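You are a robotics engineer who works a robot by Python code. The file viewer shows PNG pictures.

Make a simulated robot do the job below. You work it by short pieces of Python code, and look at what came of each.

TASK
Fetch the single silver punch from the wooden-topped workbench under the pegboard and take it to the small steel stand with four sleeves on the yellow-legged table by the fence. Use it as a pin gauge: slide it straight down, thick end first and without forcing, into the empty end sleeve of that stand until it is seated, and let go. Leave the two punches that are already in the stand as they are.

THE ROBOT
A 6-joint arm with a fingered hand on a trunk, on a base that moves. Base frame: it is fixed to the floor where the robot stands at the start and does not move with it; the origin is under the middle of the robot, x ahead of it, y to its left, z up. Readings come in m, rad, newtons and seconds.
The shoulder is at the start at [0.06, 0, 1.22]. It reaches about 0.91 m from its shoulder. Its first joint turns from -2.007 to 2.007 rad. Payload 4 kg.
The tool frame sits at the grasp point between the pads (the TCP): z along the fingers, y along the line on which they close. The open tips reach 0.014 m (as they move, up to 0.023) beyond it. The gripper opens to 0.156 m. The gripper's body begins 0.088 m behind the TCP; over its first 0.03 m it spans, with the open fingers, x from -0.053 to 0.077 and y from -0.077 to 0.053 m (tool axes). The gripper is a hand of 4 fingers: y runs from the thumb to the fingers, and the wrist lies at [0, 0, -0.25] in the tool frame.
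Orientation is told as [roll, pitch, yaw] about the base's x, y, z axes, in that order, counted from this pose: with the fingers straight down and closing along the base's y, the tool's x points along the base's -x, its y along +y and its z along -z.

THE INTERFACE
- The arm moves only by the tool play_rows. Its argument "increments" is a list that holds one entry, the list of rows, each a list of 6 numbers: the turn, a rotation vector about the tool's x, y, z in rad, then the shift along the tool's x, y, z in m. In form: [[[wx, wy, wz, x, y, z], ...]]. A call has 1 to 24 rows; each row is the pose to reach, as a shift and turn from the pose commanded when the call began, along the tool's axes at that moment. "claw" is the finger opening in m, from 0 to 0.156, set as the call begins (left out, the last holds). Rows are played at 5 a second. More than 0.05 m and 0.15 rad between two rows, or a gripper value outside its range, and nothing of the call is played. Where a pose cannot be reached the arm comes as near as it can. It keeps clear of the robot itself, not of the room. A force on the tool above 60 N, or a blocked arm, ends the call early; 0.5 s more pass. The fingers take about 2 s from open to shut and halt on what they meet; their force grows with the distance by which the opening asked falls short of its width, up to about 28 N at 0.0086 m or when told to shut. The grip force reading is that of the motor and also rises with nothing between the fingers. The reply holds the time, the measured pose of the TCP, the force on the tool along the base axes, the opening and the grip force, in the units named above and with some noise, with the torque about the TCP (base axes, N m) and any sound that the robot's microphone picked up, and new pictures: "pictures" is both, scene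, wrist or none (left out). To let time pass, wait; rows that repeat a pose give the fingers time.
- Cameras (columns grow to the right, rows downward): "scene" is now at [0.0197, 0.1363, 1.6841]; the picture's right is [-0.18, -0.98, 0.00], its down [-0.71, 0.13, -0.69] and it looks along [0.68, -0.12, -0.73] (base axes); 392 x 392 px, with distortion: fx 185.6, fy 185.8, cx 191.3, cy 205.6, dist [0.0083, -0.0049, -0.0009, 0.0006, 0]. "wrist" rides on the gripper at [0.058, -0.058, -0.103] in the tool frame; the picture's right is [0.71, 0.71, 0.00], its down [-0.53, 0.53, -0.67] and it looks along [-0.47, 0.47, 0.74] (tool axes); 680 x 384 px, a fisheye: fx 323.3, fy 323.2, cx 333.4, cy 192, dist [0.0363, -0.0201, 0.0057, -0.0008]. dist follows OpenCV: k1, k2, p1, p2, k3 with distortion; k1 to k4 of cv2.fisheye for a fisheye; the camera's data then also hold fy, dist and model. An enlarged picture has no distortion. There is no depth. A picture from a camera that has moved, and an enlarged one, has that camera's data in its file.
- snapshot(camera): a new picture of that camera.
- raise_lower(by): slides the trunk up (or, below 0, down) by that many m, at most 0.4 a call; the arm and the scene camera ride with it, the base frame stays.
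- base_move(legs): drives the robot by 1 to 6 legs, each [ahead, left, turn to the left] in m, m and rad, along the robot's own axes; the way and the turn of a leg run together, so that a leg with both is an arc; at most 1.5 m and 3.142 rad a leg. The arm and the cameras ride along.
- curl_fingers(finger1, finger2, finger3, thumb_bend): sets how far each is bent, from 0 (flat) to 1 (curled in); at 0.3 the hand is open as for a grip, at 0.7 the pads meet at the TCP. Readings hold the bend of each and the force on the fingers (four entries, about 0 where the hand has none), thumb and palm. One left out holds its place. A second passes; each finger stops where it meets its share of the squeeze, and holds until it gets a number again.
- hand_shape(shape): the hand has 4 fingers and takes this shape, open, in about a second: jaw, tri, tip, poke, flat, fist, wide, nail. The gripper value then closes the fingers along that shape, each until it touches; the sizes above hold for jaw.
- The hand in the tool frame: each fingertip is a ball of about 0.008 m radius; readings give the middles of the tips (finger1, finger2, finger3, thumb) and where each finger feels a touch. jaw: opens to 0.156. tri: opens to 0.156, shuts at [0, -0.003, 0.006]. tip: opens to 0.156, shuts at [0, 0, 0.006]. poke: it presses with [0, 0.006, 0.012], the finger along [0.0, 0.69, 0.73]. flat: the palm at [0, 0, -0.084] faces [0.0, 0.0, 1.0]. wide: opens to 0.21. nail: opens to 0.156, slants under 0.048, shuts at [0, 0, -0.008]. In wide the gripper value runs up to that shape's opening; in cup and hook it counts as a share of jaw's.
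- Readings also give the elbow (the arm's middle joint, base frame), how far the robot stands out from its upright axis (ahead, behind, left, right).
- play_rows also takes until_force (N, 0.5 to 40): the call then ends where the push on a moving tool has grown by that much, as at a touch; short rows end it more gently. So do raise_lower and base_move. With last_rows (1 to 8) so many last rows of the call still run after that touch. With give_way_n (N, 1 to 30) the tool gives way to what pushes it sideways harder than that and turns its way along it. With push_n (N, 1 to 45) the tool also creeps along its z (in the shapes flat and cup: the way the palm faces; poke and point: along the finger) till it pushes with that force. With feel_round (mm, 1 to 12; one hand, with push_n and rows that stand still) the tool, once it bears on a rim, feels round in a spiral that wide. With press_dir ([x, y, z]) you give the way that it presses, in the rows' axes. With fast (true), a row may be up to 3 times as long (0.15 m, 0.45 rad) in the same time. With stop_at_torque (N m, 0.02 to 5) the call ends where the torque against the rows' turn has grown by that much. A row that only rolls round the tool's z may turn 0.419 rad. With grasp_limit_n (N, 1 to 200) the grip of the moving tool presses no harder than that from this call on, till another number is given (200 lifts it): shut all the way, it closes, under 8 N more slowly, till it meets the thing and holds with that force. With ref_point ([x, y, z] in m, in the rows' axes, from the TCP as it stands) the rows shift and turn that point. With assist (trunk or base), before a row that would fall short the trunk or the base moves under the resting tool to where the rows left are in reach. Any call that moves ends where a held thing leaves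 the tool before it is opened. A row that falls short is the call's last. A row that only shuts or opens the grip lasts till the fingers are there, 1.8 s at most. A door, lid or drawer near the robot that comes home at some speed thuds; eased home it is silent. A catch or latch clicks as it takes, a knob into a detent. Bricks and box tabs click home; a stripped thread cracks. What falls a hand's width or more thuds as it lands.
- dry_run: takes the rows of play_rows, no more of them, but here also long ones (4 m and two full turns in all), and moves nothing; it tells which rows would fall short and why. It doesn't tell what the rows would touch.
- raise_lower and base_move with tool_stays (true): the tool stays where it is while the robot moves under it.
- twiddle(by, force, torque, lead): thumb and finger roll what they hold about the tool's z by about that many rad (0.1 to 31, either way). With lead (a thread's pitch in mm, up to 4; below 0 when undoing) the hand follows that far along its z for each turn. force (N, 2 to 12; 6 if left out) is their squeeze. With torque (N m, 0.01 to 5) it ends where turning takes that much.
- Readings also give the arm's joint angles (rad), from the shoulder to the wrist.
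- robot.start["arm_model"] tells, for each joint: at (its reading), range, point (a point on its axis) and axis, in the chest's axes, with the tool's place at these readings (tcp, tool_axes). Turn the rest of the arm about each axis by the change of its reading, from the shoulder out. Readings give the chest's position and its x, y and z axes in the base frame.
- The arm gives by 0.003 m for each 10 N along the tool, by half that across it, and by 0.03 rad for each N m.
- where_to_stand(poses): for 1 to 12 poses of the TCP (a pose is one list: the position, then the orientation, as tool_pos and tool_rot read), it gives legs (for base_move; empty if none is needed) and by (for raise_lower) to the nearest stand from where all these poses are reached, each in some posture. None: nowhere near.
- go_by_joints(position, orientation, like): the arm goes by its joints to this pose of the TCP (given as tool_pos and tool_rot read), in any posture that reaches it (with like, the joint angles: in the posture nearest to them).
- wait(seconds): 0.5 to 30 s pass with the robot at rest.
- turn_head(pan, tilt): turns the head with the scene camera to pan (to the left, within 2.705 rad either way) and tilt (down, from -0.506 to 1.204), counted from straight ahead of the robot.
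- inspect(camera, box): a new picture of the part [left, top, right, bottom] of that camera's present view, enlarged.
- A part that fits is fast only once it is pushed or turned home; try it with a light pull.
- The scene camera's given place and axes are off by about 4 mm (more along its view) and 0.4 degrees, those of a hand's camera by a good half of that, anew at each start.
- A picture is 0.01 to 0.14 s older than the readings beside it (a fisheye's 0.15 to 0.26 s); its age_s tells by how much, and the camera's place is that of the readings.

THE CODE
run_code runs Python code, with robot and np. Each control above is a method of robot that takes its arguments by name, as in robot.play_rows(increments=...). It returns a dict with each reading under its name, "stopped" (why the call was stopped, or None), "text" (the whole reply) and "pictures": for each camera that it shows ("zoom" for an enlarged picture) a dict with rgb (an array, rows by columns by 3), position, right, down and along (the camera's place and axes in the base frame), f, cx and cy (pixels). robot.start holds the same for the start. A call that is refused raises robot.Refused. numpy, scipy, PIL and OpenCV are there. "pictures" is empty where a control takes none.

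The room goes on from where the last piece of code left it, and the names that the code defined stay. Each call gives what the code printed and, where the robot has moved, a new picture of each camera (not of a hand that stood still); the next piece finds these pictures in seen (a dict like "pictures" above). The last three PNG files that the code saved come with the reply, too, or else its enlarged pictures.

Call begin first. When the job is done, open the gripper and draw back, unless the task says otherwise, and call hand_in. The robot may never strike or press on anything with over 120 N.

Request:
begin()

```text
The code runs in /workdir/runs/start0.
clock: 0.0
tool_pos: [0.1819, -0.3747, 1.1752]
tool_rot: [0.0, -0.001, 0.0]
force: [0.6, -0.5, 0.2]
moment: [0.02, -0.03, -0.02]
opening: 0.1559
finger_force: 0.0
shape: jaw
bend: [0.3, 0.3, 0.3, 0.3]
finger forces: [0.0, 0.0, 0.0, 0.0, 0.0, 0.0]
fingertips: [[0.0847, 0.0007, 0.0059], [0.0003, 0.0861, 0.0059], [-0.087, -0.0005, 0.0065], [-0.0004, -0.0865, 0.0057]]
joint angles: [1.257, 0.07, 0.0, 1.901, 0.0, 1.169, -2.827]
elbow: [0.0794, -0.0543, 1.5278]
trunk travel left (down, up): [-0.775, 0.215]
robot x, y, heading: [-0.0007, -0.0047, -0.0]
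stands out: [0.321, 0.324, 0.372, 0.47]
chest position: [0.0001, -0.0002, 1.2206]
chest axes: [[1.0, 0.0, -0.0001], [0.0, 1.0, 0.0], [0.0001, 0.0, 1.0]]
head pan, tilt: [-0.183, 0.812]
at 0 s; pictures: scene, wrist
```

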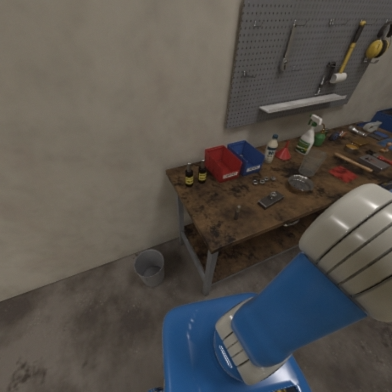

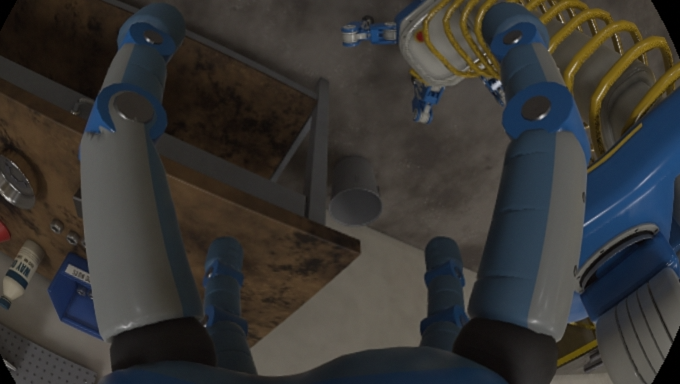

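```python
print(robot.start.keys())
print(robot.start['arm_model'])
print({k:(v if k!='rgb' else v.shape) for k,v in robot.start['pictures']['scene'].items()})
print({k:(v if k!='rgb' else v.shape) for k,v in robot.start['pictures']['wrist'].items()})
r=robot.inspect(camera='scene',box=[160,110,330,280])
print(r['text'])
print({k:(v if k!='rgb' else v.shape) for k,v in r['pictures']['zoom'].items()})
```

```text
dict_keys(['stopped', 'text', 'clock', 'tool_pos', 'tool_rot', 'force', 'moment', 'opening', 'finger_force', 'shape', 'bend', 'finger forces', 'fingertips', 'joint angles', 'elbow', 'trunk travel left (down, up)', 'robot x, y, heading', 'stands out', 'chest position', 'chest axes', 'head pan, tilt', 'pictures', 'arm_model'])
{'at': [1.25629, 0.07034, 0.0, 1.90101, 0.0, 1.17024, -2.82708], 'range': [[-1.95477, 1.95477], [-0.31416, 2.70526], [0.0, 0.0], [0.03491, 2.56563], [-2.86234, 2.86234], [-2.00713, 2.00713], [-3.00197, 3.00197]], 'point': [[0.0599, 0.0, -0.1], [0.0599, 0.0, 0.0], [0.0619, -0.0062, 0.0928], [0.0779, -0.0554, 0.3069], [0.1142, -0.1669, 0.2968], [0.182, -0.3752, 0.2041], [0.182, -0.3752, 0.1341]], 'axis': [[0.0001, 0.0, -1.0], [0.9509, 0.3094, 0.0001], [0.0, 0.0, 0.0], [0.9509, 0.3094, 0.0001], [0.2849, -0.8756, -0.3899], [0.9509, 0.3094, 0.0], [0.0, 0.0, -1.0]], 'slides': [False, False, False, False, False, False, False], 'tcp': [0.182, -0.3752, -0.0463], 'tool_axes': [[-1.0, 0.0, 0.0], [0.0, 1.0, 0.0], [0.0, 0.0, -1.0]]}
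{'position': array([0.0197, 0.1363, 1.6841]), 'right': array([-0.1818, -0.9833,  0.    ]), 'down': array([-0.7138,  0.132 , -0.6878]), 'along': array([ 0.6763, -0.125 , -0.7259]), 'f': 185.6, 'cx': 191.3, 'cy': 205.6, 'fy': 185.8, 'dist': array([ 0.0083, -0.0049, -0.0009,  0.0006,  0.    ]), 'model': 'radial', 'age_s': 0.046, 'rgb': (392, 392, 3)}
{'position': array([ 0.124 , -0.4351,  1.2756]), 'right': array([-0.7077,  0.7065,  0.0011]), 'down': array([0.5267, 0.5265, 0.6674]), 'along': array([ 0.4708,  0.4728, -0.7448]), 'f': 323.3, 'cx': 333.4, 'cy': 192.0, 'fy': 323.2, 'dist': array([ 0.0363, -0.0201,  0.0057, -0.0008]), 'model': 'fisheye', 'age_s': 0.202, 'rgb': (384, 680, 3)}
2.31 times; it has an f, cx and cy of its own
{'position': array([0.0197, 0.1363, 1.6841]), 'right': array([-0.1818, -0.9833,  0.    ]), 'down': array([-0.7138,  0.132 , -0.6878]), 'along': array([ 0.6763, -0.125 , -0.7259]), 'f': 429.2, 'cx': 72.4, 'cy': 220.1, 'age_s': 0.046, 'rgb': (392, 392, 3)}
at 0 s; pictures: 002_zoom.png
```

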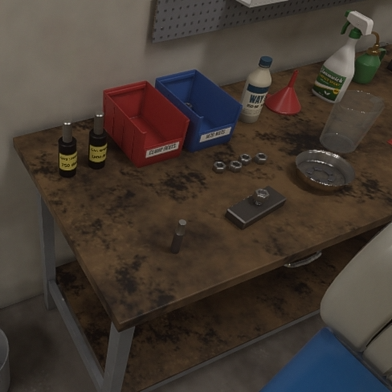

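```python
from PIL import Image
import cv2
def save(p,name,scale=1):
    im=Image.fromarray(p['rgb'] if isinstance(p,dict) else p)
    if scale!=1: im=im.resize((int(im.width*scale),int(im.height*scale)),Image.BICUBIC)
    im.save(name)
r=robot.inspect(camera='scene',box=[217,192,257,232])
z0=r['pictures']['zoom']
save(z0,'a.png',2)
ims=[]
views={}
for pan in [-1.3,-2.4,2.5,1.3]:
    r=robot.turn_head(pan=pan,tilt=0.45)
    ims.append(r['pictures']['scene']['rgb']); views[pan]=r['pictures']['scene']
save(np.vstack([np.hstack(ims[:2]),np.hstack(ims[2:])]),'b.png',1.5)
```

```text
at 10 s; pictures: scene, wrist, a.png, b.png
```

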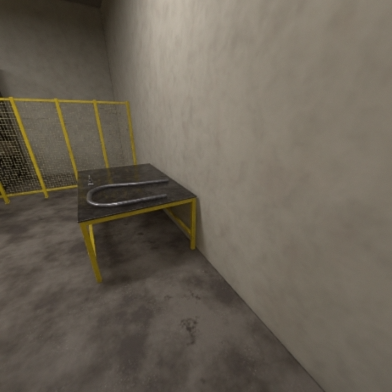

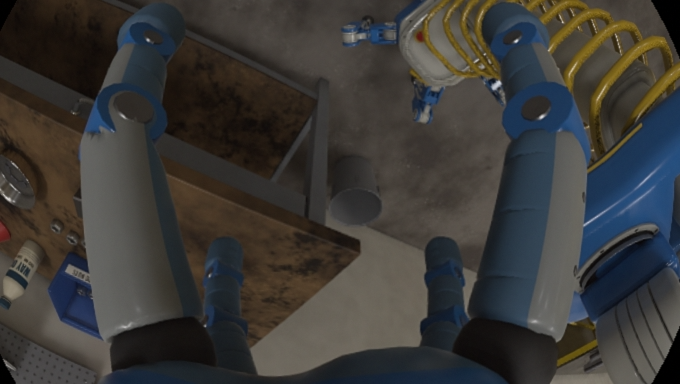

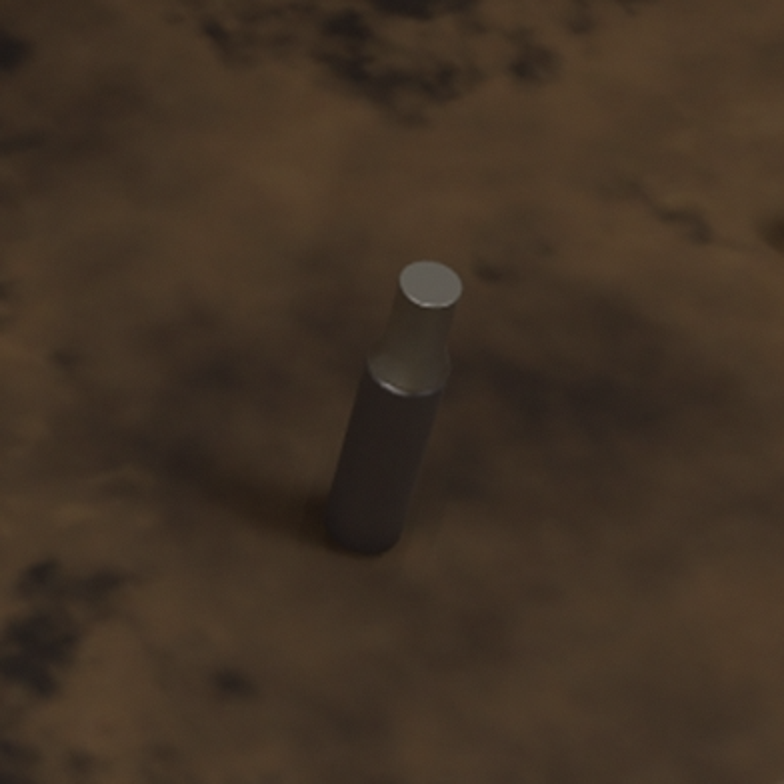

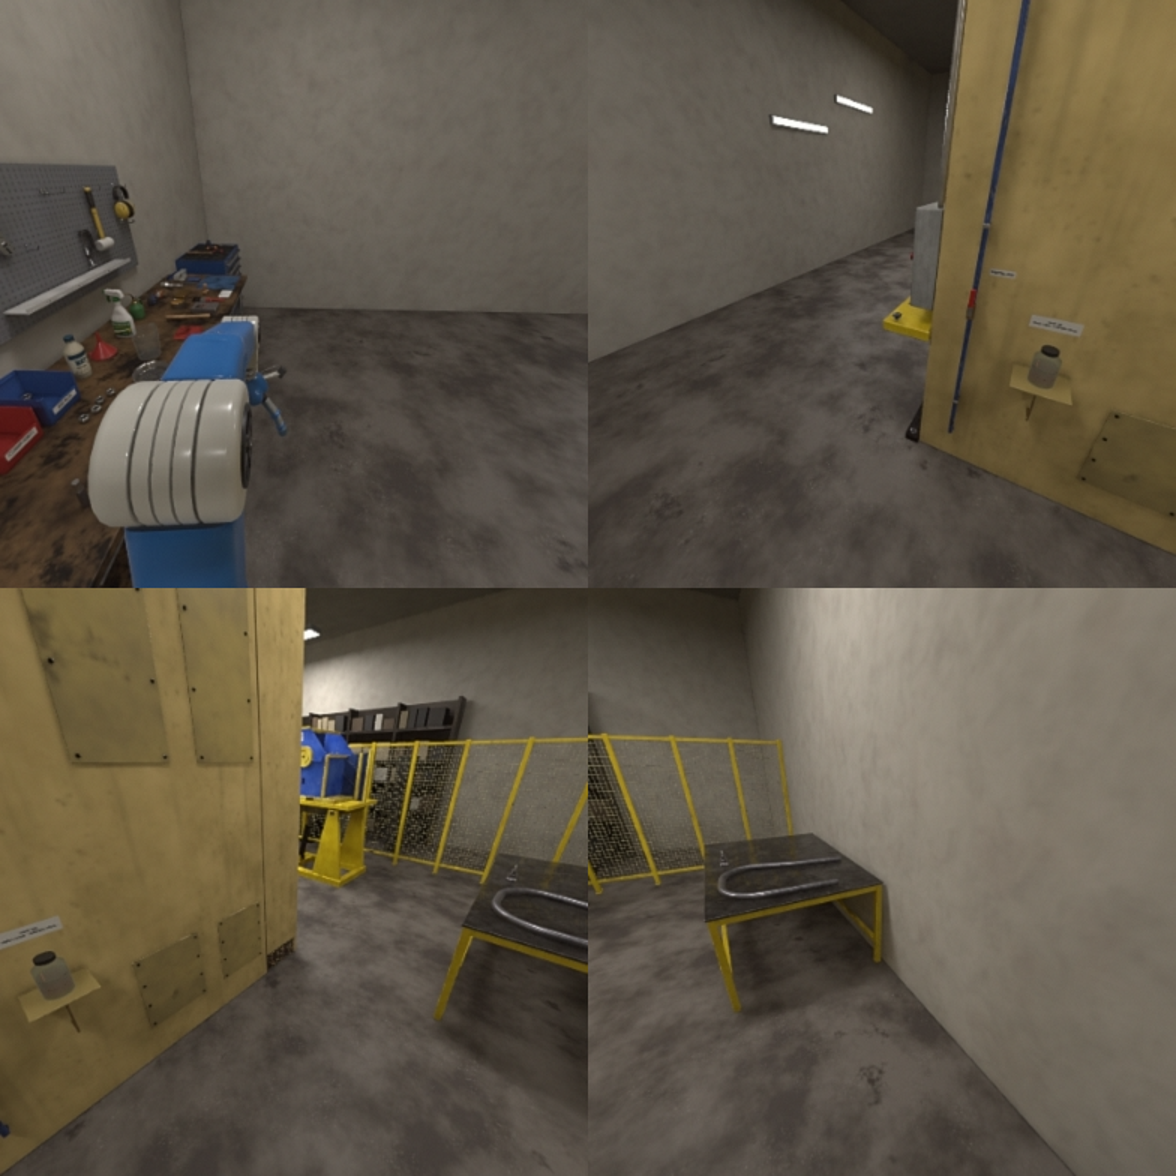

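```python
def ray(p,u,v):
    m=p.get('model')
    if m=='fisheye':
        K=np.array([[p['f'],0,p['cx']],[0,p['fy'],p['cy']],[0,0,1]])
        x,y=cv2.fisheye.undistortPoints(np.array([[[u,v]]],float),K,np.array(p['dist']))[0,0]
    elif m=='radial':
        K=np.array([[p['f'],0,p['cx']],[0,p['fy'],p['cy']],[0,0,1]])
        x,y=cv2.undistortPoints(np.array([[[u,v]]],float),K,np.array(p['dist']))[0,0]
    else:
        x=(u-p['cx'])/p['f'];y=(v-p['cy'])/p.get('fy',p['f'])
    d=p['right']*x+p['down']*y+p['along']
    return np.array(p['position']),d/np.linalg.norm(d)
def onz(p,u,v,z):
    o,d=ray(p,u,v); return o+d*(z-o[2])/d[2]
def proj(p,X):
    q=np.array(X)-p['position']; c=np.array([q@p['right'],q@p['down'],q@p['along']])
    m=p.get('model')
    K=np.array([[p['f'],0,p['cx']],[0,p.get('fy',p['f']),p['cy']],[0,0,1]])
    if m=='fisheye':
        return cv2.fisheye.projectPoints(c.reshape(1,1,3),np.zeros(3),np.zeros(3),K,np.array(p['dist']))[0].ravel()
    if m=='radial':
        return cv2.projectPoints(c.reshape(1,1,3),np.zeros(3),np.zeros(3),K,np.array(p['dist']))[0].ravel()
    return (K@c)[:2]/c[2]
def tri(rays):
    A=np.zeros((3,3));b=np.zeros(3)
    for o,d in rays:
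        M=np.eye(3)-np.outer(d,d);A+=M;b+=M@o
    X=np.linalg.solve(A,b)
    return X,[np.linalg.norm((np.eye(3)-np.outer(d,d))@(X-o)) for o,d in rays]
v=views[1.3]
print('table feet',onz(v,99,281,0),onz(v,193,249,0),'fence',onz(v,46,197,0),onz(v,6,203,0))
v2=views[2.5]
print('machine',onz(v2,178,257,0),onz(v2,196,243,0),onz(v2,10,375,0),onz(v2,293,287,0))
v3=views[-2.4]
print('machine',onz(v3,215,292,0),onz(v3,390,378,0))
s0=robot.start['pictures']['scene']
print('bench foot',onz(s0,206,293,0),onz(s0,182,246,0),'wall',onz(s0,0,301,0),onz(s0,160,243,0),'bin',onz(s0,151,280,0))
for z in [0.75,0.8,0.85,0.9,0.95]:
    print(z,onz(s0,212,253,z),onz(s0,166,170,z),onz(z0,365/2,527/2,z), '|',onz(v,79,221,z),onz(v,197,197,z),onz(v,79,172,z),onz(v,90,183,z))
r=robot.inspect(camera='scene',box=[65,160,115,210])
zs0=r['pictures']['zoom'];save(zs0,'a.png',2)
```

```text
table feet [-0.64927844  2.0166313   0.        ] [5.51836464e-01 2.27674539e+00 2.22044605e-16] fence [-2.24469731  4.99601274  0.        ] [-2.94716748  4.84395942  0.        ]
machine [-1.80600398e+00  1.23550224e+00  2.22044605e-16] [-1.90106904  1.61943931  0.        ] [-1.48135262 -0.45315543  0.        ] [-6.31506518e-01  1.99234244e+00 -2.22044605e-16]
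machine [-1.33332206 -0.6679891   0.        ] [-1.59162345  0.70545595  0.        ]
bench foot [ 0.54343463 -0.0893804   0.        ] [1.03953366 0.04591377 0.        ] wall [0.79407564 1.6288482  0.        ] [1.11705939 0.26770974 0.        ] bin [0.74286896 0.37407285 0.        ]
0.75 [ 0.51085383 -0.07191277  0.75      ] [1.33654922 0.11070515 0.75      ] [ 0.72088011 -0.28568423  0.75      ] | [-0.7024302   2.11901691  0.75      ] [0.63682002 2.39303891 0.75      ] [-1.17062452  4.1332007   0.75      ] [-0.83871663  3.38208124  0.75      ]
0.8 [ 0.48456361 -0.06076767  0.8       ] [1.26606162 0.11207518 0.8       ] [ 0.68334772 -0.26309649  0.8       ] | [-0.6678909  2.0217803  0.8      ] [0.60203278 2.28161749 0.8       ] [-1.11184905  3.93169947  0.8       ] [-0.79712243  3.21946186  0.8       ]
0.85 [ 0.4582734  -0.04962257  0.85      ] [1.19557403 0.1134452  0.85      ] [ 0.64581533 -0.24050874  0.85      ] | [-0.6333516   1.92454368  0.85      ] [0.56724553 2.17019608 0.85      ] [-1.05307358  3.73019824  0.85      ] [-0.75552824  3.05684247  0.85      ]
0.9 [ 0.43198318 -0.03847747  0.9       ] [1.12508644 0.11481523 0.9       ] [ 0.60828294 -0.217921    0.9       ] | [-0.5988123   1.82730707  0.9       ] [0.53245829 2.05877466 0.9       ] [-0.99429811  3.52869702  0.9       ] [-0.71393405  2.89422309  0.9       ]
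0.95 [ 0.40569296 -0.02733237  0.95      ] [1.05459884 0.11618526 0.95      ] [ 0.57075055 -0.19533325  0.95      ] | [-0.564273    1.73007046  0.95      ] [0.49767104 1.94735325 0.95      ] [-0.93552264  3.32719579  0.95      ] [-0.67233985  2.73160371  0.95      ]
at 10 s; pictures: a.png
```

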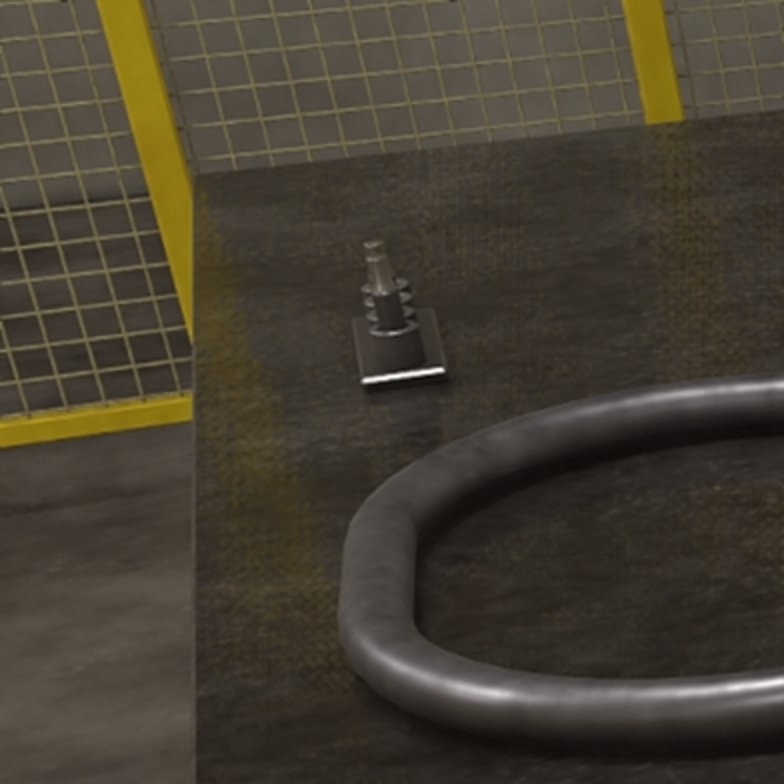

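```python
r=robot.turn_head(pan=-0.5,tilt=0.85)
s1=r['pictures']['scene']
print(r['text'])
print(proj(s1,[0.62,-0.225,0.93]))
save(s1,'a.png',2)
```

```text
clock: 11.7
tool_pos: [0.1818, -0.3747, 1.1752]
tool_rot: [0.0, -0.001, 0.0]
force: [0.0, 0.7, 0.4]
moment: [-0.01, -0.01, 0.01]
opening: 0.1559
finger_force: 0.0
shape: jaw
bend: [0.3, 0.3, 0.3, 0.3]
finger forces: [0.0, 0.0, 0.0, 0.0, 0.1, 0.1]
fingertips: [[0.0847, 0.0007, 0.0059], [0.0003, 0.0861, 0.0059], [-0.087, -0.0005, 0.0065], [-0.0004, -0.0865, 0.0057]]
joint angles: [1.257, 0.07, 0.0, 1.901, 0.0, 1.171, -2.827]
elbow: [0.0794, -0.0543, 1.5278]
trunk travel left (down, up): [-0.775, 0.215]
robot x, y, heading: [-0.0007, -0.0047, -0.0]
stands out: [0.321, 0.324, 0.372, 0.47]
chest position: [-0.0, -0.0002, 1.2206]
chest axes: [[1.0, 0.0, 0.0], [0.0, 1.0, 0.0], [0.0, 0.0, 1.0]]
head pan, tilt: [-0.497, 0.848]
[192.33651913 200.72512698]
at 12 s; pictures: scene, wrist, a.png
```

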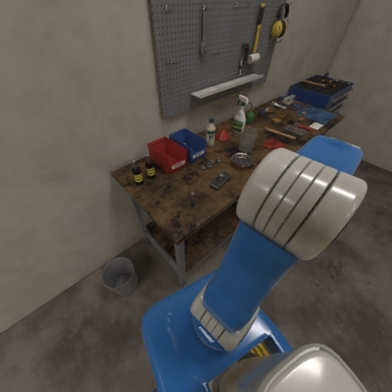

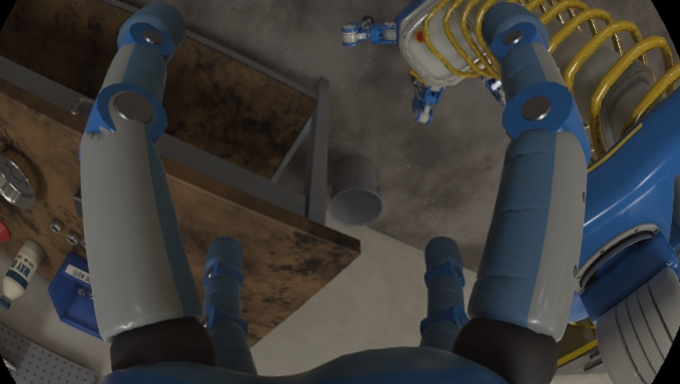

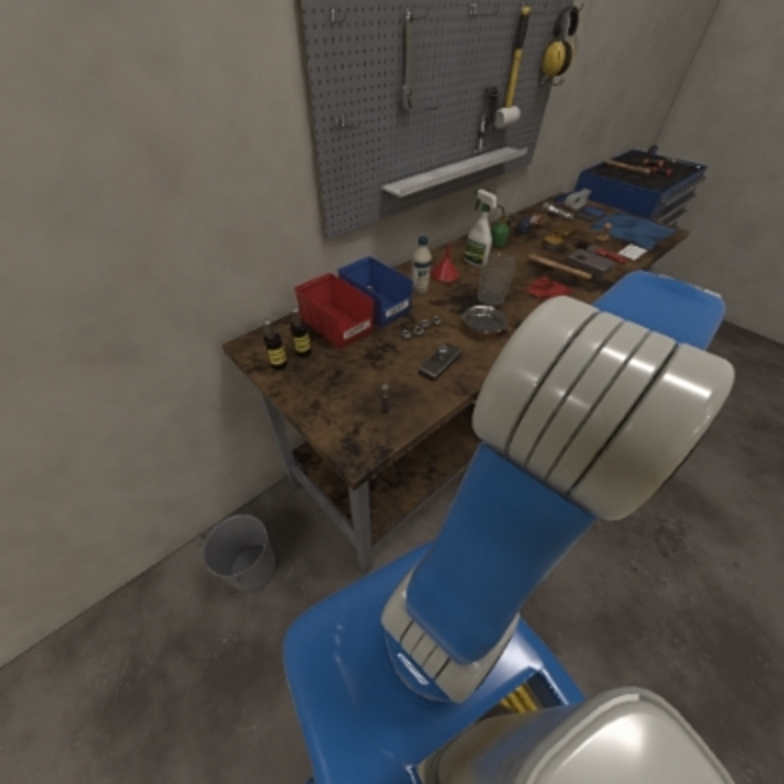

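```python
from scipy.spatial.transform import Rotation as Rot
R0=np.diag([-1.,1,-1])
def Rof(rpy): return Rot.from_euler('xyz',rpy).as_matrix()@R0
def rpyof(R): return Rot.from_matrix(R@R0).as_euler('xyz')
last={'r':r}
def brief(r):
    last['r']=r
    print('t',r['clock'],'pos',r['tool_pos'],'rot',r['tool_rot'],'F',r['force'],'M',r['moment'],'open',r['opening'],'ff',r['finger_force'],'stop',r['stopped'])
def rows_to(pos,rpy,step=0.03,astep=0.1,r=None):
    r=r or last['r']
    p0=np.array(r['tool_pos']);Ra=Rof(r['tool_rot']);Rb=Rof(rpy)
    d=Ra.T@(np.array(pos)-p0); w=Rot.from_matrix(Ra.T@Rb).as_rotvec()
    n=int(max(1,np.ceil(np.linalg.norm(d)/step),np.ceil(np.linalg.norm(w)/astep)))
    return [list(map(float,np.r_[w*(i+1)/n,d*(i+1)/n])) for i in range(n)]
def goto(pos,rpy,step=0.03,astep=0.1,**kw):
    while True:
        rows=rows_to(pos,rpy,step,astep)
        more=len(rows)>24
        r=robot.play_rows(increments=[rows[:24]],**kw); brief(r)
        if not more or r['stopped']: return r
r=robot.inspect(camera='scene',box=[172,180,212,220]); z1=r['pictures']['zoom']; save(z1,'a.png',2)
print(robot.dry_run(increments=[rows_to([0.58,-0.26,1.16],[0,0,0])])['text'])
print(robot.where_to_stand(poses=[[0.62,-0.225,0.95,0,0,0],[0.62,-0.225,1.15,0,0,0]])['text'])
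```

```text
every row is in reach
fingertips at the last pose, as now bent (base frame): [[0.494, -0.261, 1.152], [0.58, -0.175, 1.152], [0.666, -0.261, 1.152], [0.58, -0.347, 1.152]]
legs: [[0.15, 0.0, 0.0]]
by: 0.0
at 12 s; pictures: scene, wrist, a.png
```

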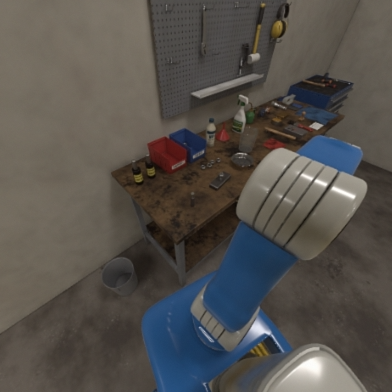

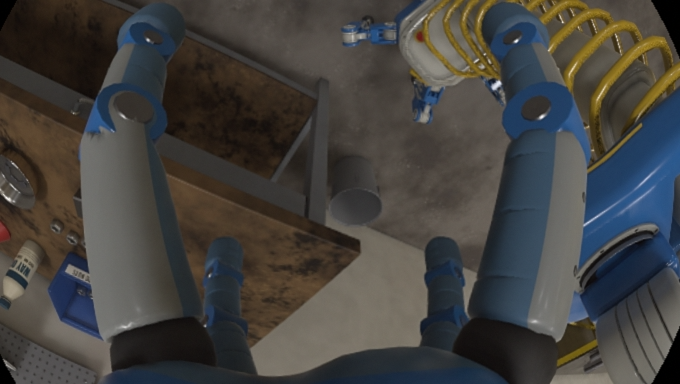

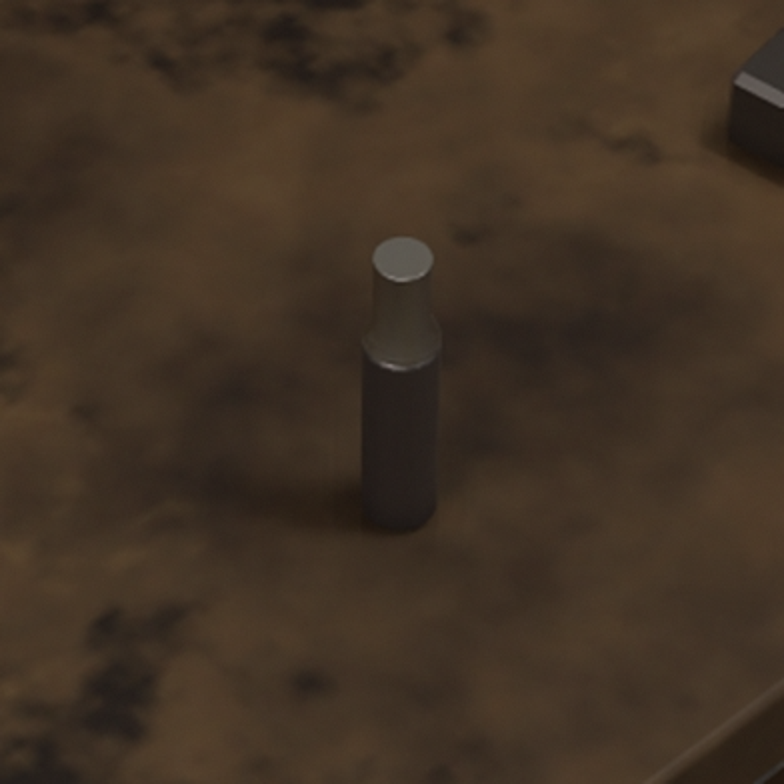

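```python
r=goto([0.56,-0.27,1.15],[0,0,0],step=0.04)
print(r['text'])
r=robot.snapshot(camera='wrist'); w1=r['pictures']['wrist']
print(proj(w1,[0.62,-0.225,0.93]))
for q in ([0.62,-0.225,0.95],[0.62,-0.225,1.05],[0.62,-0.225,1.10]):
    print(robot.dry_run(increments=[rows_to(q,[0,0,0])])['text'])
```

```text
t 14.4 pos [0.5615, -0.2714, 1.1488] rot [0.0, -0.001, 0.0] F [0.7, 0.0, -0.5] M [0.0, -0.03, 0.01] open 0.1559 ff 0.0 stop None
clock: 14.4
tool_pos: [0.5615, -0.2714, 1.1488]
tool_rot: [0.0, -0.001, 0.0]
force: [0.7, 0.0, -0.5]
moment: [0.0, -0.03, 0.01]
opening: 0.1559
finger_force: 0.0
shape: jaw
bend: [0.3, 0.3, 0.3, 0.3]
finger forces: [0.0, 0.0, 0.1, 0.0, 0.0, 0.0]
fingertips: [[0.0847, 0.0007, 0.0059], [0.0003, 0.0861, 0.0059], [-0.087, -0.0005, 0.0065], [-0.0004, -0.0865, 0.0057]]
joint angles: [0.497, 0.665, 0.0, 1.131, 0.0, 1.344, -2.068]
elbow: [0.2518, -0.1047, 1.4385]
joints allow a turn about the tool's z of: [5.061, -0.873]
trunk travel left (down, up): [-0.775, 0.215]
robot x, y, heading: [-0.0007, -0.0047, -0.0]
stands out: [0.655, 0.324, 0.372, 0.372]
chest position: [0.0001, -0.0003, 1.2206]
chest axes: [[1.0, 0.0001, 0.0], [-0.0001, 1.0, 0.0001], [0.0, -0.0001, 1.0]]
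head pan, tilt: [-0.497, 0.848]
[324.80311909 104.81184904]
every row is in reach
fingertips at the last pose, as now bent (base frame): [[0.532, -0.224, 0.943], [0.618, -0.138, 0.943], [0.704, -0.224, 0.943], [0.618, -0.31, 0.943]]
every row is in reach
fingertips at the last pose, as now bent (base frame): [[0.533, -0.224, 1.043], [0.619, -0.138, 1.043], [0.705, -0.224, 1.043], [0.619, -0.31, 1.043]]
every row is in reach
fingertips at the last pose, as now bent (base frame): [[0.533, -0.224, 1.093], [0.619, -0.138, 1.093], [0.705, -0.224, 1.093], [0.619, -0.31, 1.093]]
at 14 s; pictures: scene, wrist
```

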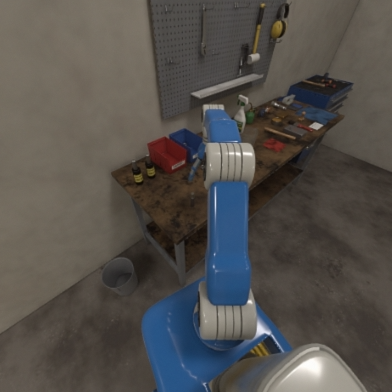

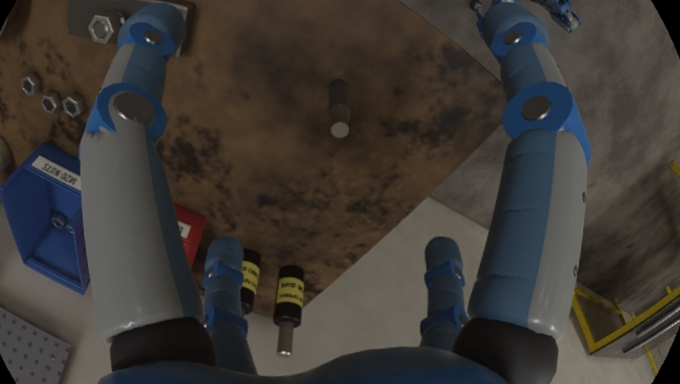

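```python
r=robot.inspect(camera='wrist',box=[295,65,385,155]); wz1=r['pictures']['zoom']; save(wz1,'a.png',2)
print({k:(v if k!='rgb' else v.shape) for k,v in wz1.items()})
X,e=tri([ray(z0,430/2,284/2),ray(z1,403/2,259/2),ray(w1,340,129.5)]);print(X,e)
```

```text
{'position': array([ 0.5008, -0.3314,  1.2504]), 'right': array([-0.707 ,  0.7072,  0.0011]), 'down': array([0.527 , 0.5258, 0.6677]), 'along': array([ 0.4717,  0.4726, -0.7444]), 'f': 2261.6, 'cx': 290.3, 'cy': 939.5, 'age_s': 0.196, 'rgb': (680, 680, 3)}
[ 0.60601591 -0.21900062  0.99975148] [np.float64(0.002384284977976466), np.float64(0.0025001298543528986), np.float64(0.0038620019938155332)]
at 14 s; pictures: a.png
```

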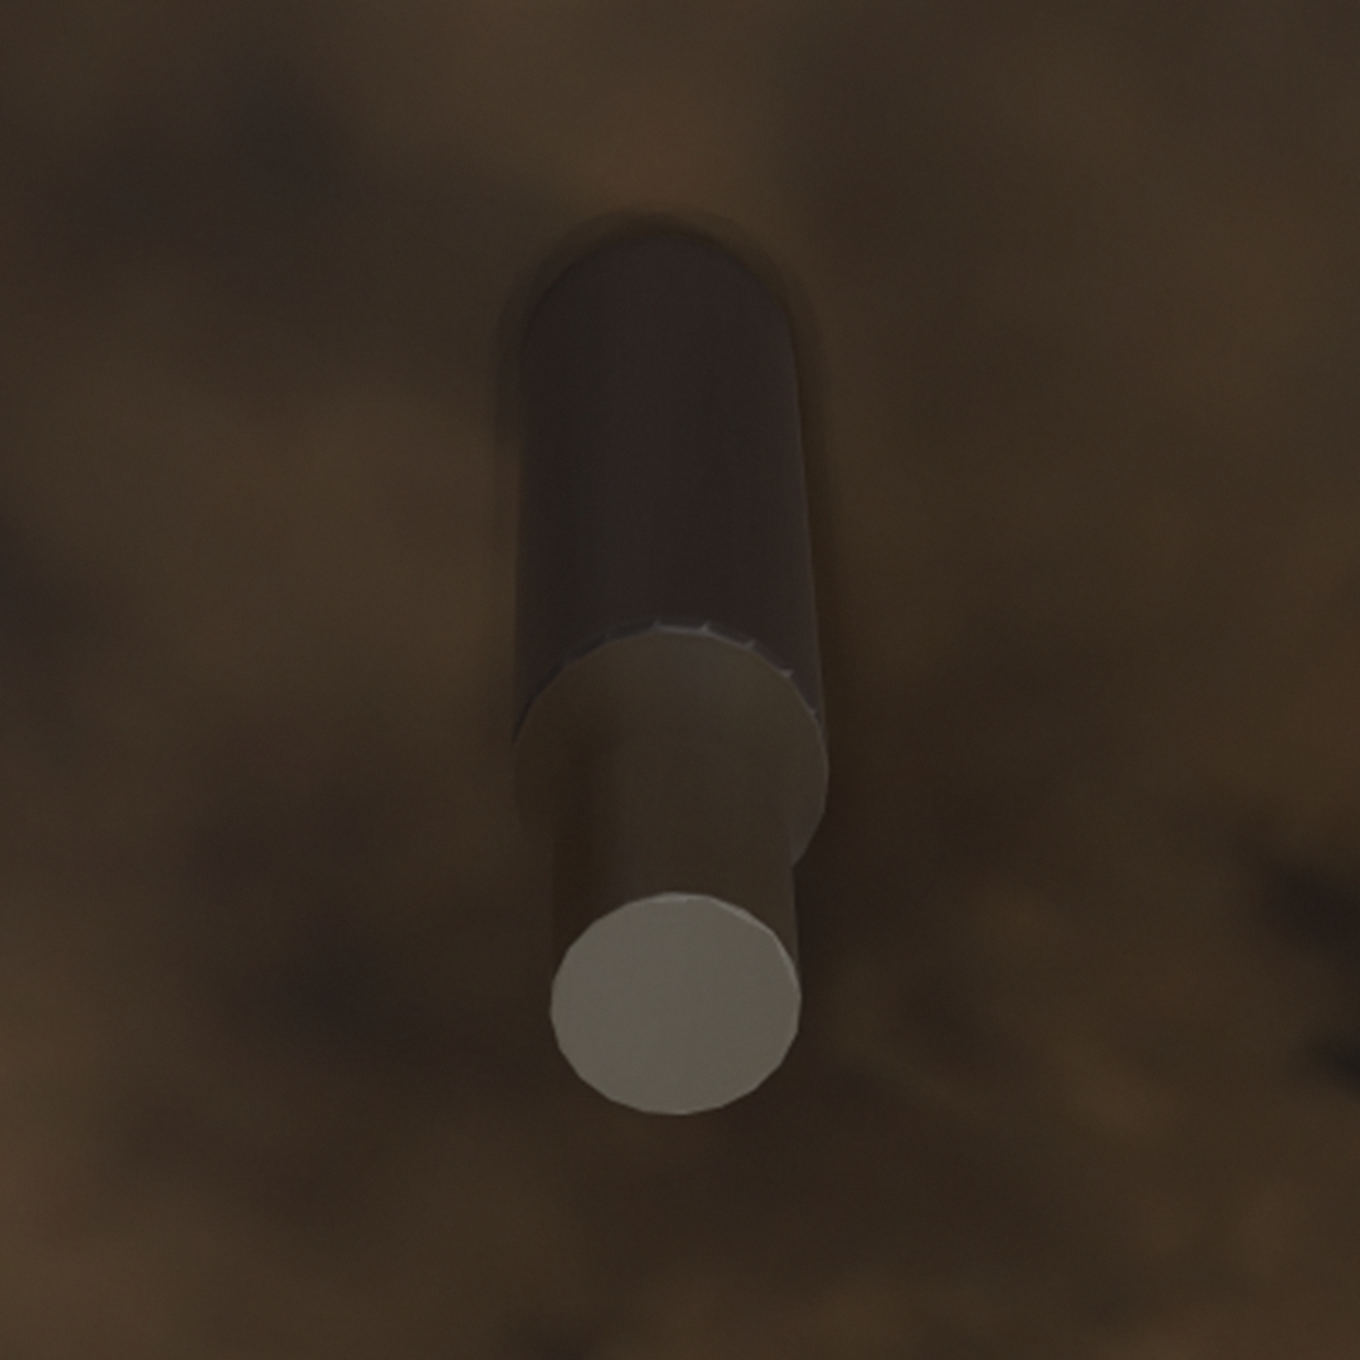

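```python
def zoom_at(X,half=40,cam='wrist'):
    s=robot.snapshot(camera=cam); p=s['pictures'][cam]
    u,v=proj(p,X); H,W=p['rgb'].shape[:2]
    u=min(max(u,half),W-half); v=min(max(v,half),H-half)
    z=robot.inspect(camera=cam,box=[int(u-half),int(v-half),int(u+half),int(v+half)])['pictures']['zoom']
    return z,p
Xtop=np.array([0.606,-0.219,1.0])
obs=[dict(z=wz1,pos=last['r']['tool_pos'],rot=last['r']['tool_rot'])]
def take(X,half=55):
    r=robot.wait(seconds=0.5); last['r']=r
    z,p=zoom_at(X,half)
    return dict(z=z,p=p,pos=r['tool_pos'],rot=r['tool_rot'],q=r['joint angles'])
for pos,yaw in [([0.606,-0.219,1.08],0),([0.606,-0.219,1.08],-np.pi/2),([0.606,-0.219,1.08],-np.pi+0.02)]:
    r=goto(pos,[0,0,yaw],astep=0.14)
    obs.append(take(Xtop-[0,0,0.02]))
save(np.hstack([o['z']['rgb'] for o in obs[1:]]),'a.png',0.8)
```

```text
t 16.4 pos [0.6058, -0.2183, 1.0776] rot [0.0, -0.001, 0.0] F [0.2, 0.6, 0.4] M [0.02, 0.02, -0.04] open 0.1559 ff 0.0 stop None
t 19.8 pos [0.605, -0.2158, 1.0793] rot [0.0, -0.004, -1.569] F [0.5, -0.3, -0.2] M [-0.05, -0.03, 0.01] open 0.1559 ff 0.0 stop None
t 23.2 pos [0.6045, -0.2196, 1.0817] rot [-0.001, -0.005, -3.127] F [-1.0, -0.6, 0.0] M [0.01, 0.02, 0.02] open 0.1559 ff 0.1 stop None
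at 24 s; pictures: scene, wrist, a.png
```

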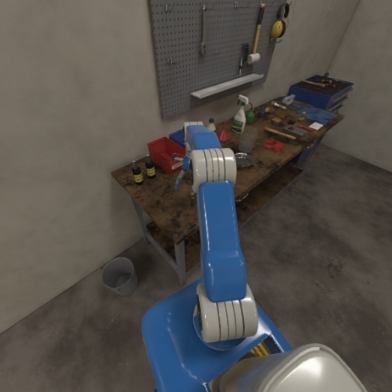

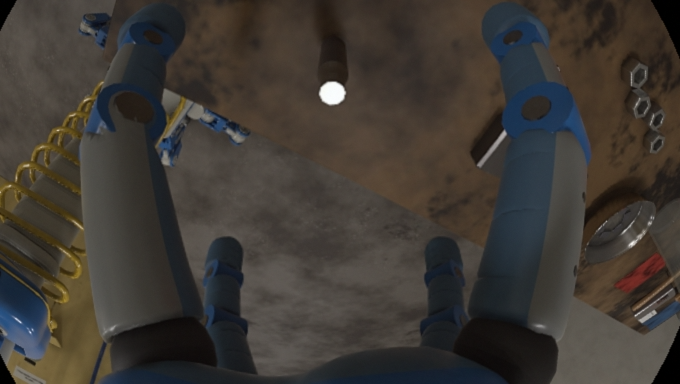

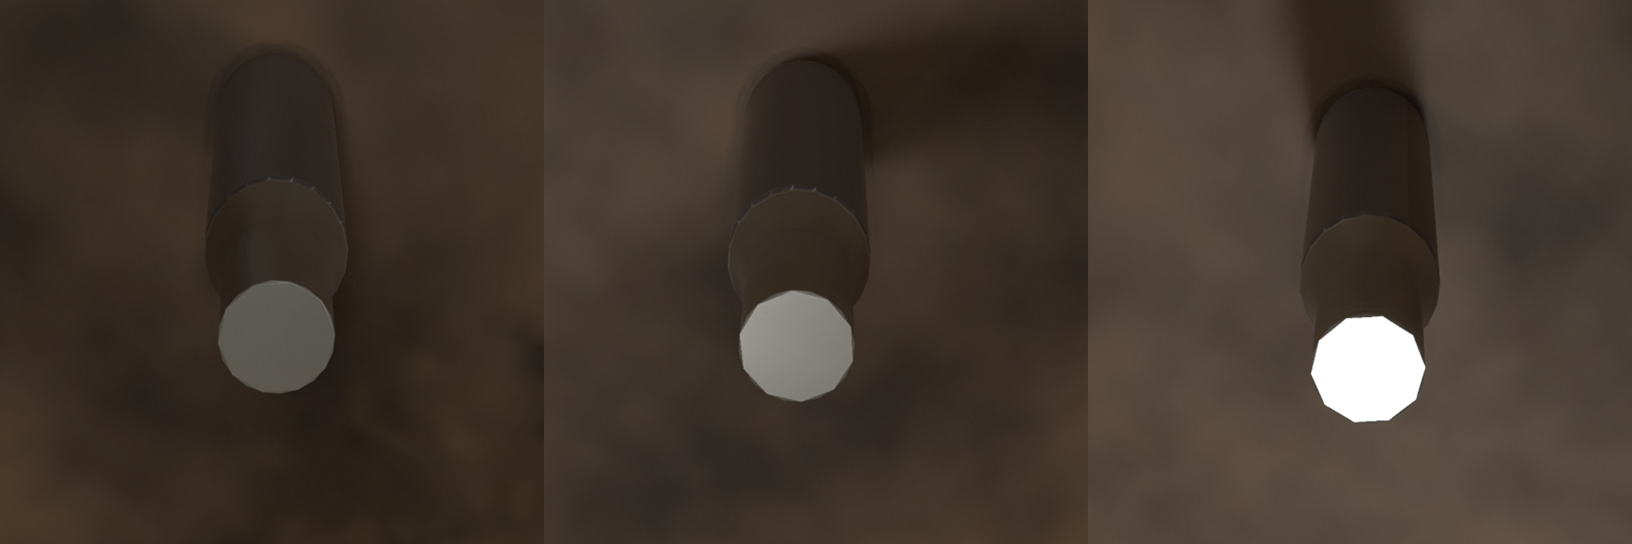

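```python
def topface(z,seed,tol=None):
    g=cv2.GaussianBlur(cv2.cvtColor(z['rgb'],cv2.COLOR_RGB2GRAY),(0,0),1.0).astype(float)
    s=g[int(seed[1]),int(seed[0])]
    bg=np.median(g)
    m=(g>(s+bg)/2 if tol is None else g>tol).astype(np.uint8)
    n,lab=cv2.connectedComponents(m); m=(lab==lab[int(seed[1]),int(seed[0])]).astype(np.uint8)
    c=max(cv2.findContours(m,cv2.RETR_EXTERNAL,cv2.CHAIN_APPROX_NONE)[0],key=len)[:,0,:].astype(float)
    return c
seeds=[(338,501),(346,421),(996-680,432),(1710-1360,461)]
for o,s in zip(obs,seeds):
    c=topface(o['z'],s); o['c']=c; e=cv2.fitEllipse(c.astype(np.float32)); o['uv']=e[0]; print(e)
X,e=tri([ray(o['z'],*o['uv']) for o in obs]);print(X,e)
for o in obs:
    P=np.array([onz(o['z'],u,v,X[2]) for u,v in o['c']]); 
    print(P.mean(0),np.linalg.norm(P-P.mean(0),axis=1).mean()*2)
    R=Rof(o['rot']); print('  cam in tool',R.T@(o['z']['position']-np.array(o['pos'])),R.T@o['z']['along'])
```

```text
((337.7134094238281, 501.35186767578125), (109.03911590576172, 123.34251403808594), 83.26065826416016)
((345.3484802246094, 420.4826965332031), (139.0251922607422, 143.78208923339844), 77.4388427734375)
((315.1349182128906, 432.0695495605469), (135.09548950195312, 140.65345764160156), 96.55460357666016)
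((349.6065673828125, 461.10821533203125), (131.5223388671875, 137.86590576171875), 94.37940216064453)
[ 0.60389406 -0.220674    0.99897628] [np.float64(0.0009926391763759518), np.float64(0.0006513843660684306), np.float64(0.00019361790664240662), np.float64(0.0010414341516927772)]
[ 0.60294236 -0.2204025   0.99897628] 0.015793283417122578
  cam in tool [ 0.06059837 -0.06       -0.10166065] [-0.47095536  0.4726      0.74487133]
[ 0.60442957 -0.22003222  0.99897628] 0.015613811017491942
  cam in tool [ 0.05889877 -0.0579     -0.10125895] [-0.47075496  0.4723      0.74527113]
[ 0.60378192 -0.22077973  0.99897628] 0.015545617723209039
  cam in tool [ 0.0564305  -0.05907151 -0.10332655] [-0.47287291  0.4721498   0.74389744]
[ 0.60455248 -0.22150345  0.99897628] 0.015446144935988565
  cam in tool [ 0.06034117 -0.05700055 -0.10234604] [-0.4732469   0.47089578  0.74460501]
at 24 s; pictures: none, as the robot has not moved
```

```python
def zon_vertical(p,u,v,xy):
    o,d=ray(p,u,v); t=((np.array(xy)-o[:2])@d[:2])/(d[:2]@d[:2]); return o+t*d
xy=[0.6045,-0.2208]
for nm,(u,v) in dict(top=(403,259),sh=(401,343),bot=(399,503)).items():
    print(nm,zon_vertical(z1,u/2,v/2,xy))
for nm,(u,v) in dict(top=(676,1003),sh=(671,770),bot=(660,350)).items():
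    print(nm,zon_vertical(wz1,u/2,v/2,xy))
for z in [0.96,0.965,0.97]:
    print(z,np.linalg.norm(onz(wz1,513/2,770/2,z)-onz(wz1,829/2,770/2,z)))
CN=np.array([0.058,-0.058,-0.103])
Rc=None
def camtool(p):
    # tool pose as derived from the wrist camera's pose
    C=np.c_[p['right'],p['down'],p['along']]
    return C
for i in range(6):
    r=robot.play_rows(increments=[[[0,0,0,0.002 if i<3 else -0.002,0,0]]*2],pictures='wrist')
    p=r['pictures']['wrist']; print(r['tool_pos'],r['tool_rot'],p['position'],p['position']-np.array(r['tool_pos']),p['along'])
last['r']=r
```

```text
top [ 0.60581134 -0.21844213  1.00367899]
sh [ 0.60599139 -0.21811494  0.97175629]
bot [ 0.60611273 -0.21789395  0.90632524]
top [ 0.6034284  -0.21981442  0.9976261 ]
sh [ 0.60330279 -0.21970136  0.96692678]
bot [ 0.6031363  -0.21955227  0.89728999]
0.96 0.022341808503222836
0.965 0.021957135491803746
0.97 0.021572462480384597
[0.6063, -0.2184, 1.0815] [-0.001, -0.005, -3.125] [ 0.6651 -0.1621  1.1838] [0.0588 0.0563 0.1023] [-0.4688 -0.4781 -0.7428]
[0.6084, -0.219, 1.081] [-0.001, -0.005, -3.125] [ 0.666  -0.163   1.1833] [0.0576 0.056  0.1023] [-0.4695 -0.478  -0.7424]
[0.61, -0.2188, 1.0825] [-0.001, -0.005, -3.125] [ 0.6678 -0.1609  1.1833] [0.0578 0.0579 0.1008] [-0.4699 -0.4784 -0.7418]
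[0.6086, -0.2187, 1.0816] [-0.001, -0.005, -3.125] [ 0.6668 -0.162   1.1828] [0.0582 0.0567 0.1012] [-0.4702 -0.4778 -0.7421]
[0.6059, -0.2198, 1.0805] [-0.001, -0.005, -3.125] [ 0.6638 -0.1622  1.1843] [0.0579 0.0576 0.1038] [-0.4682 -0.4789 -0.7426]
[0.6054, -0.2189, 1.0819] [-0.001, -0.005, -3.125] [ 0.6641 -0.1626  1.1837] [0.0587 0.0563 0.1018] [-0.468  -0.4792 -0.7425]
at 28 s; pictures: scene, wrist
```

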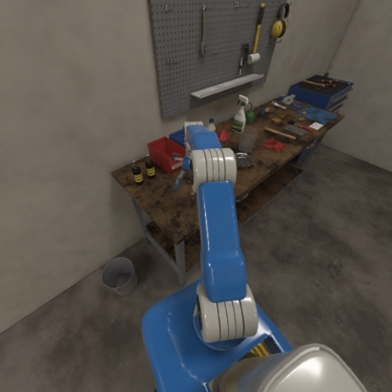

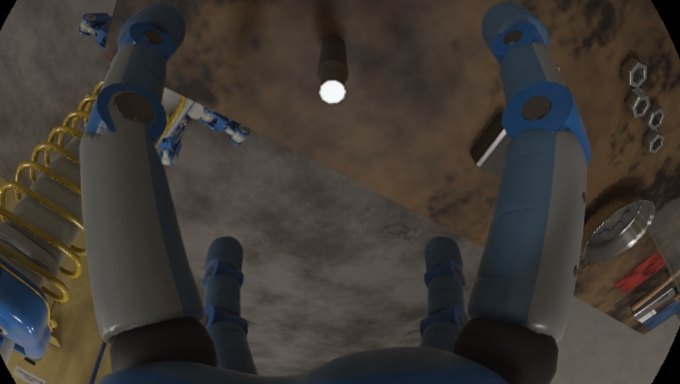

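```python
class T: pass
T.P=np.array([0.6045,-0.2196,1.0817]); T.R=Rof(last['r']['tool_rot'])
# average of the readings of the last test, referred back to the present commanded pose
rd=np.array([[0.6063,-0.2184,1.0815],[0.6084,-0.219,1.081],[0.61,-0.2188,1.0825],[0.6086,-0.2187,1.0816],[0.6059,-0.2198,1.0805],[0.6054,-0.2189,1.0819],[0.6045,-0.2196,1.0817]])
sh=np.array([1,2,3,2,1,0,0])[:,None]*0.002*T.R[:,0][None]
T.P=(rd-sh).mean(0); print(T.P,(rd-sh).std(0))
T.log=[]
def mv(pos=None,rpy=None,step=0.02,astep=0.1,hold=1,d=None,**kw):
    pos=T.P.copy() if pos is None else np.array(pos,float)
    if d is not None: pos=pos+np.array(d,float)
    Rb=T.R if rpy is None else Rof(rpy)
    dd=T.R.T@(pos-T.P); w=Rot.from_matrix(T.R.T@Rb).as_rotvec()
    n=int(max(1,np.ceil(np.linalg.norm(dd)/step-1e-9),np.ceil(np.linalg.norm(w)/astep-1e-9)))
    assert n+hold<=24,n
    rows=[list(map(float,np.r_[w*(i+1)/n,dd*(i+1)/n])) for i in range(n)]
    rows+=[rows[-1]]*hold
    r=robot.play_rows(increments=[rows],**kw); brief(r)
    if r['stopped']:
        T.P=np.array(r['tool_pos']); T.R=Rof(r['tool_rot'])
    else:
        T.P=pos; T.R=Rb; T.log.append(np.array(r['tool_pos'])-pos)
        print('   meas-cmd mm',np.round(T.log[-1]*1000,1))
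    return r
r=mv([0.6045,-0.2208,1.04],[0,0,-3.125],claw=0.05,hold=8)
print(r['fingertips'])
o=take(Xtop,70); obs.append(o); save(o['z'],'a.png')
```

```text
[ 0.60444324 -0.21907124  1.08154143] [0.00045608 0.00045024 0.00059448]
t 30.4 pos [0.6049, -0.2215, 1.0403] rot [-0.006, 0.005, -3.126] F [0.0, 0.4, 0.2] M [-0.03, 0.02, 0.04] open 0.0489 ff 0.1 stop None
   meas-cmd mm [ 0.4 -0.7  0.3]
[[0.0306, 0.0007, 0.0055], [-0.0003, 0.0313, 0.0058], [-0.0304, 0.0004, 0.0059], [-0.0003, -0.0333, 0.0062]]
at 31 s; pictures: scene, wrist, a.png
```

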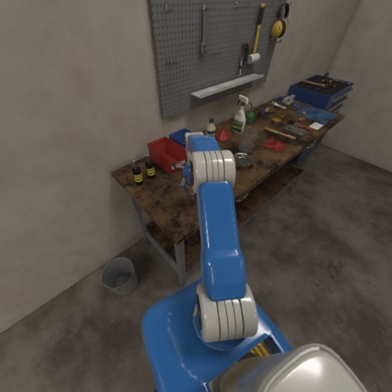

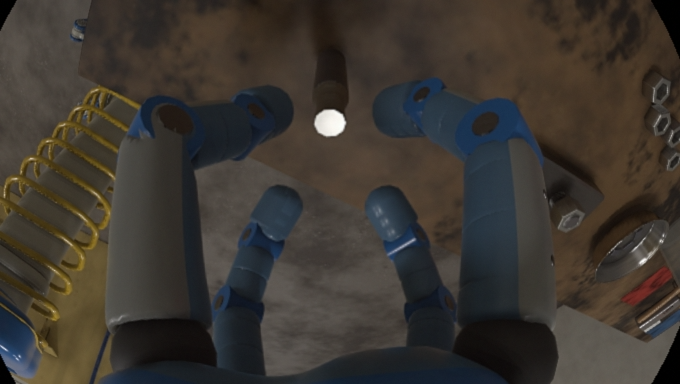

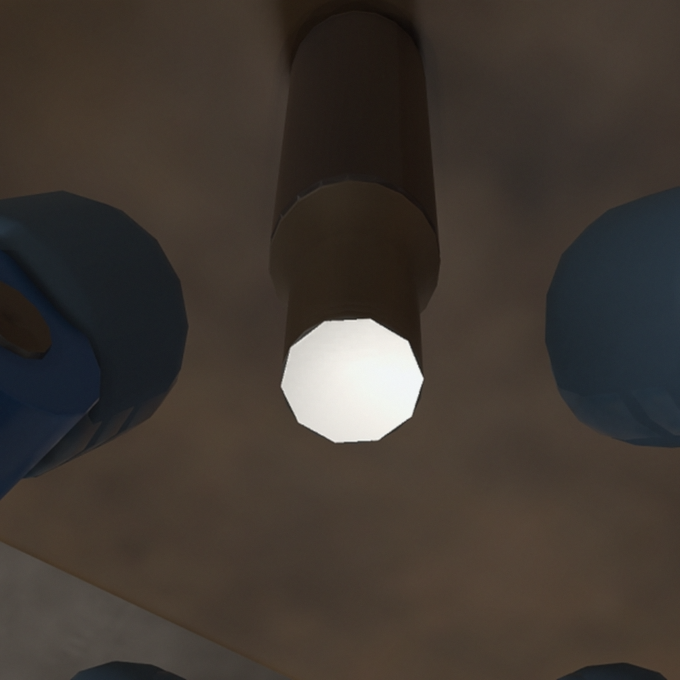

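```python
AM=robot.start['arm_model']
def fk(r):
    q=np.array(r['joint angles'])-np.array(AM['at'])
    R=np.eye(3);t=np.zeros(3)
    for a,p,dq in zip(AM['axis'],AM['point'],q):
        a=np.array(a);p=np.array(p)
        if np.linalg.norm(a)<0.5: continue
        Ri=Rot.from_rotvec(a/np.linalg.norm(a)*dq).as_matrix(); ti=p-Ri@p
        t=R@ti+t; R=R@Ri
    P=R@np.array(AM['tcp'])+t; Rt=R@np.array(AM['tool_axes']).T
    C=np.array(r['chest axes']).T
    return C@P+np.array(r['chest position']), C@Rt
al=np.array([-0.472,0.472,0.7446]);al/=np.linalg.norm(al);ri=np.array([1,1,0])/2**.5
CT=np.c_[ri,np.cross(al,ri),al]
def Rcam(p):
    C=np.c_[p['right'],p['down'],p['along']]; U,_,V=np.linalg.svd(C); return U@V@CT.T
np.set_printoptions(precision=4,suppress=True)
for o in obs:
    s=str(o['rot'])+' cam '+str(rpyof(Rcam(o['z'])))+str(o['z']['position']-Rcam(o['z'])@CN)+str(o['pos'])
    if 'q' in o:
        rr=dict(last['r']);rr['joint angles']=o['q'];P,R=fk(rr); s+=' fk '+str(P)+str(rpyof(R))
    print(s)
o=obs[-1];c=topface(o['z'],(350,380));o['c']=c;o['uv']=cv2.fitEllipse(c.astype(np.float32))[0]
print(tri([ray(o['z'],*o['uv']) for o in obs]))
print(onz(o['z'],*o['uv'],0.999))
```

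```text
[0.0, -0.001, 0.0] cam [ 0.0009  0.0006 -0.0002][ 0.5588 -0.2733  1.1474][0.5615, -0.2714, 1.1488]
[0.0, -0.001, 0.0] cam [ 0.0007  0.0011 -0.0007][ 0.6057 -0.2203  1.0771][0.6068, -0.2204, 1.0789] fk [ 0.6053 -0.2185  1.0776][0.0001 0.0003 0.0002]
[0.0, -0.004, -1.565] cam [ 0.0008 -0.0046 -1.5659][ 0.6042 -0.2176  1.0795][0.6052, -0.2159, 1.0791] fk [ 0.6047 -0.2159  1.0795][-0.0005 -0.0029 -1.5668]
[-0.001, -0.005, -3.125] cam [-0.0019 -0.0059 -3.126 ][ 0.6069 -0.2205  1.0808][0.6047, -0.2197, 1.0815] fk [ 0.6049 -0.2184  1.0799][-0.0028 -0.0068 -3.1258]
[-0.006, 0.005, -3.126] cam [-0.0033  0.0043 -3.1263][ 0.605  -0.2231  1.0389][0.6049, -0.2215, 1.0403] fk [ 0.6043 -0.2204  1.0392][-0.0068  0.0047 -3.1255]
(array([ 0.604 , -0.2208,  0.999 ]), [np.float64(0.0011470422509626532), np.float64(0.0007235427159348236), np.float64(0.0002970864601690152), np.float64(0.0008574887772680086), np.float64(0.0007084114721221105)])
[ 0.6044 -0.2214  0.999 ]
at 31 s; pictures: none, as the robot has not moved
```

```python
r=mv([0.6045,-0.2208,0.964],step=0.01,until_force=3,hold=2)
o=take([0.6045,-0.2208,0.955],100); save(o['z'],'a.png'); o_pre=o
z,p=zoom_at([0.6045,-0.2208,0.955],22,'scene'); save(z,'b.png',2)
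```

```text
t 34.5 pos [0.6054, -0.2207, 0.9633] rot [-0.006, 0.005, -3.127] F [-0.2, -0.2, 0.7] M [-0.02, 0.01, 0.0] open 0.0496 ff 0.1 stop None
   meas-cmd mm [ 0.9  0.1 -0.7]
at 35 s; pictures: scene, wrist, a.png, b.png
```

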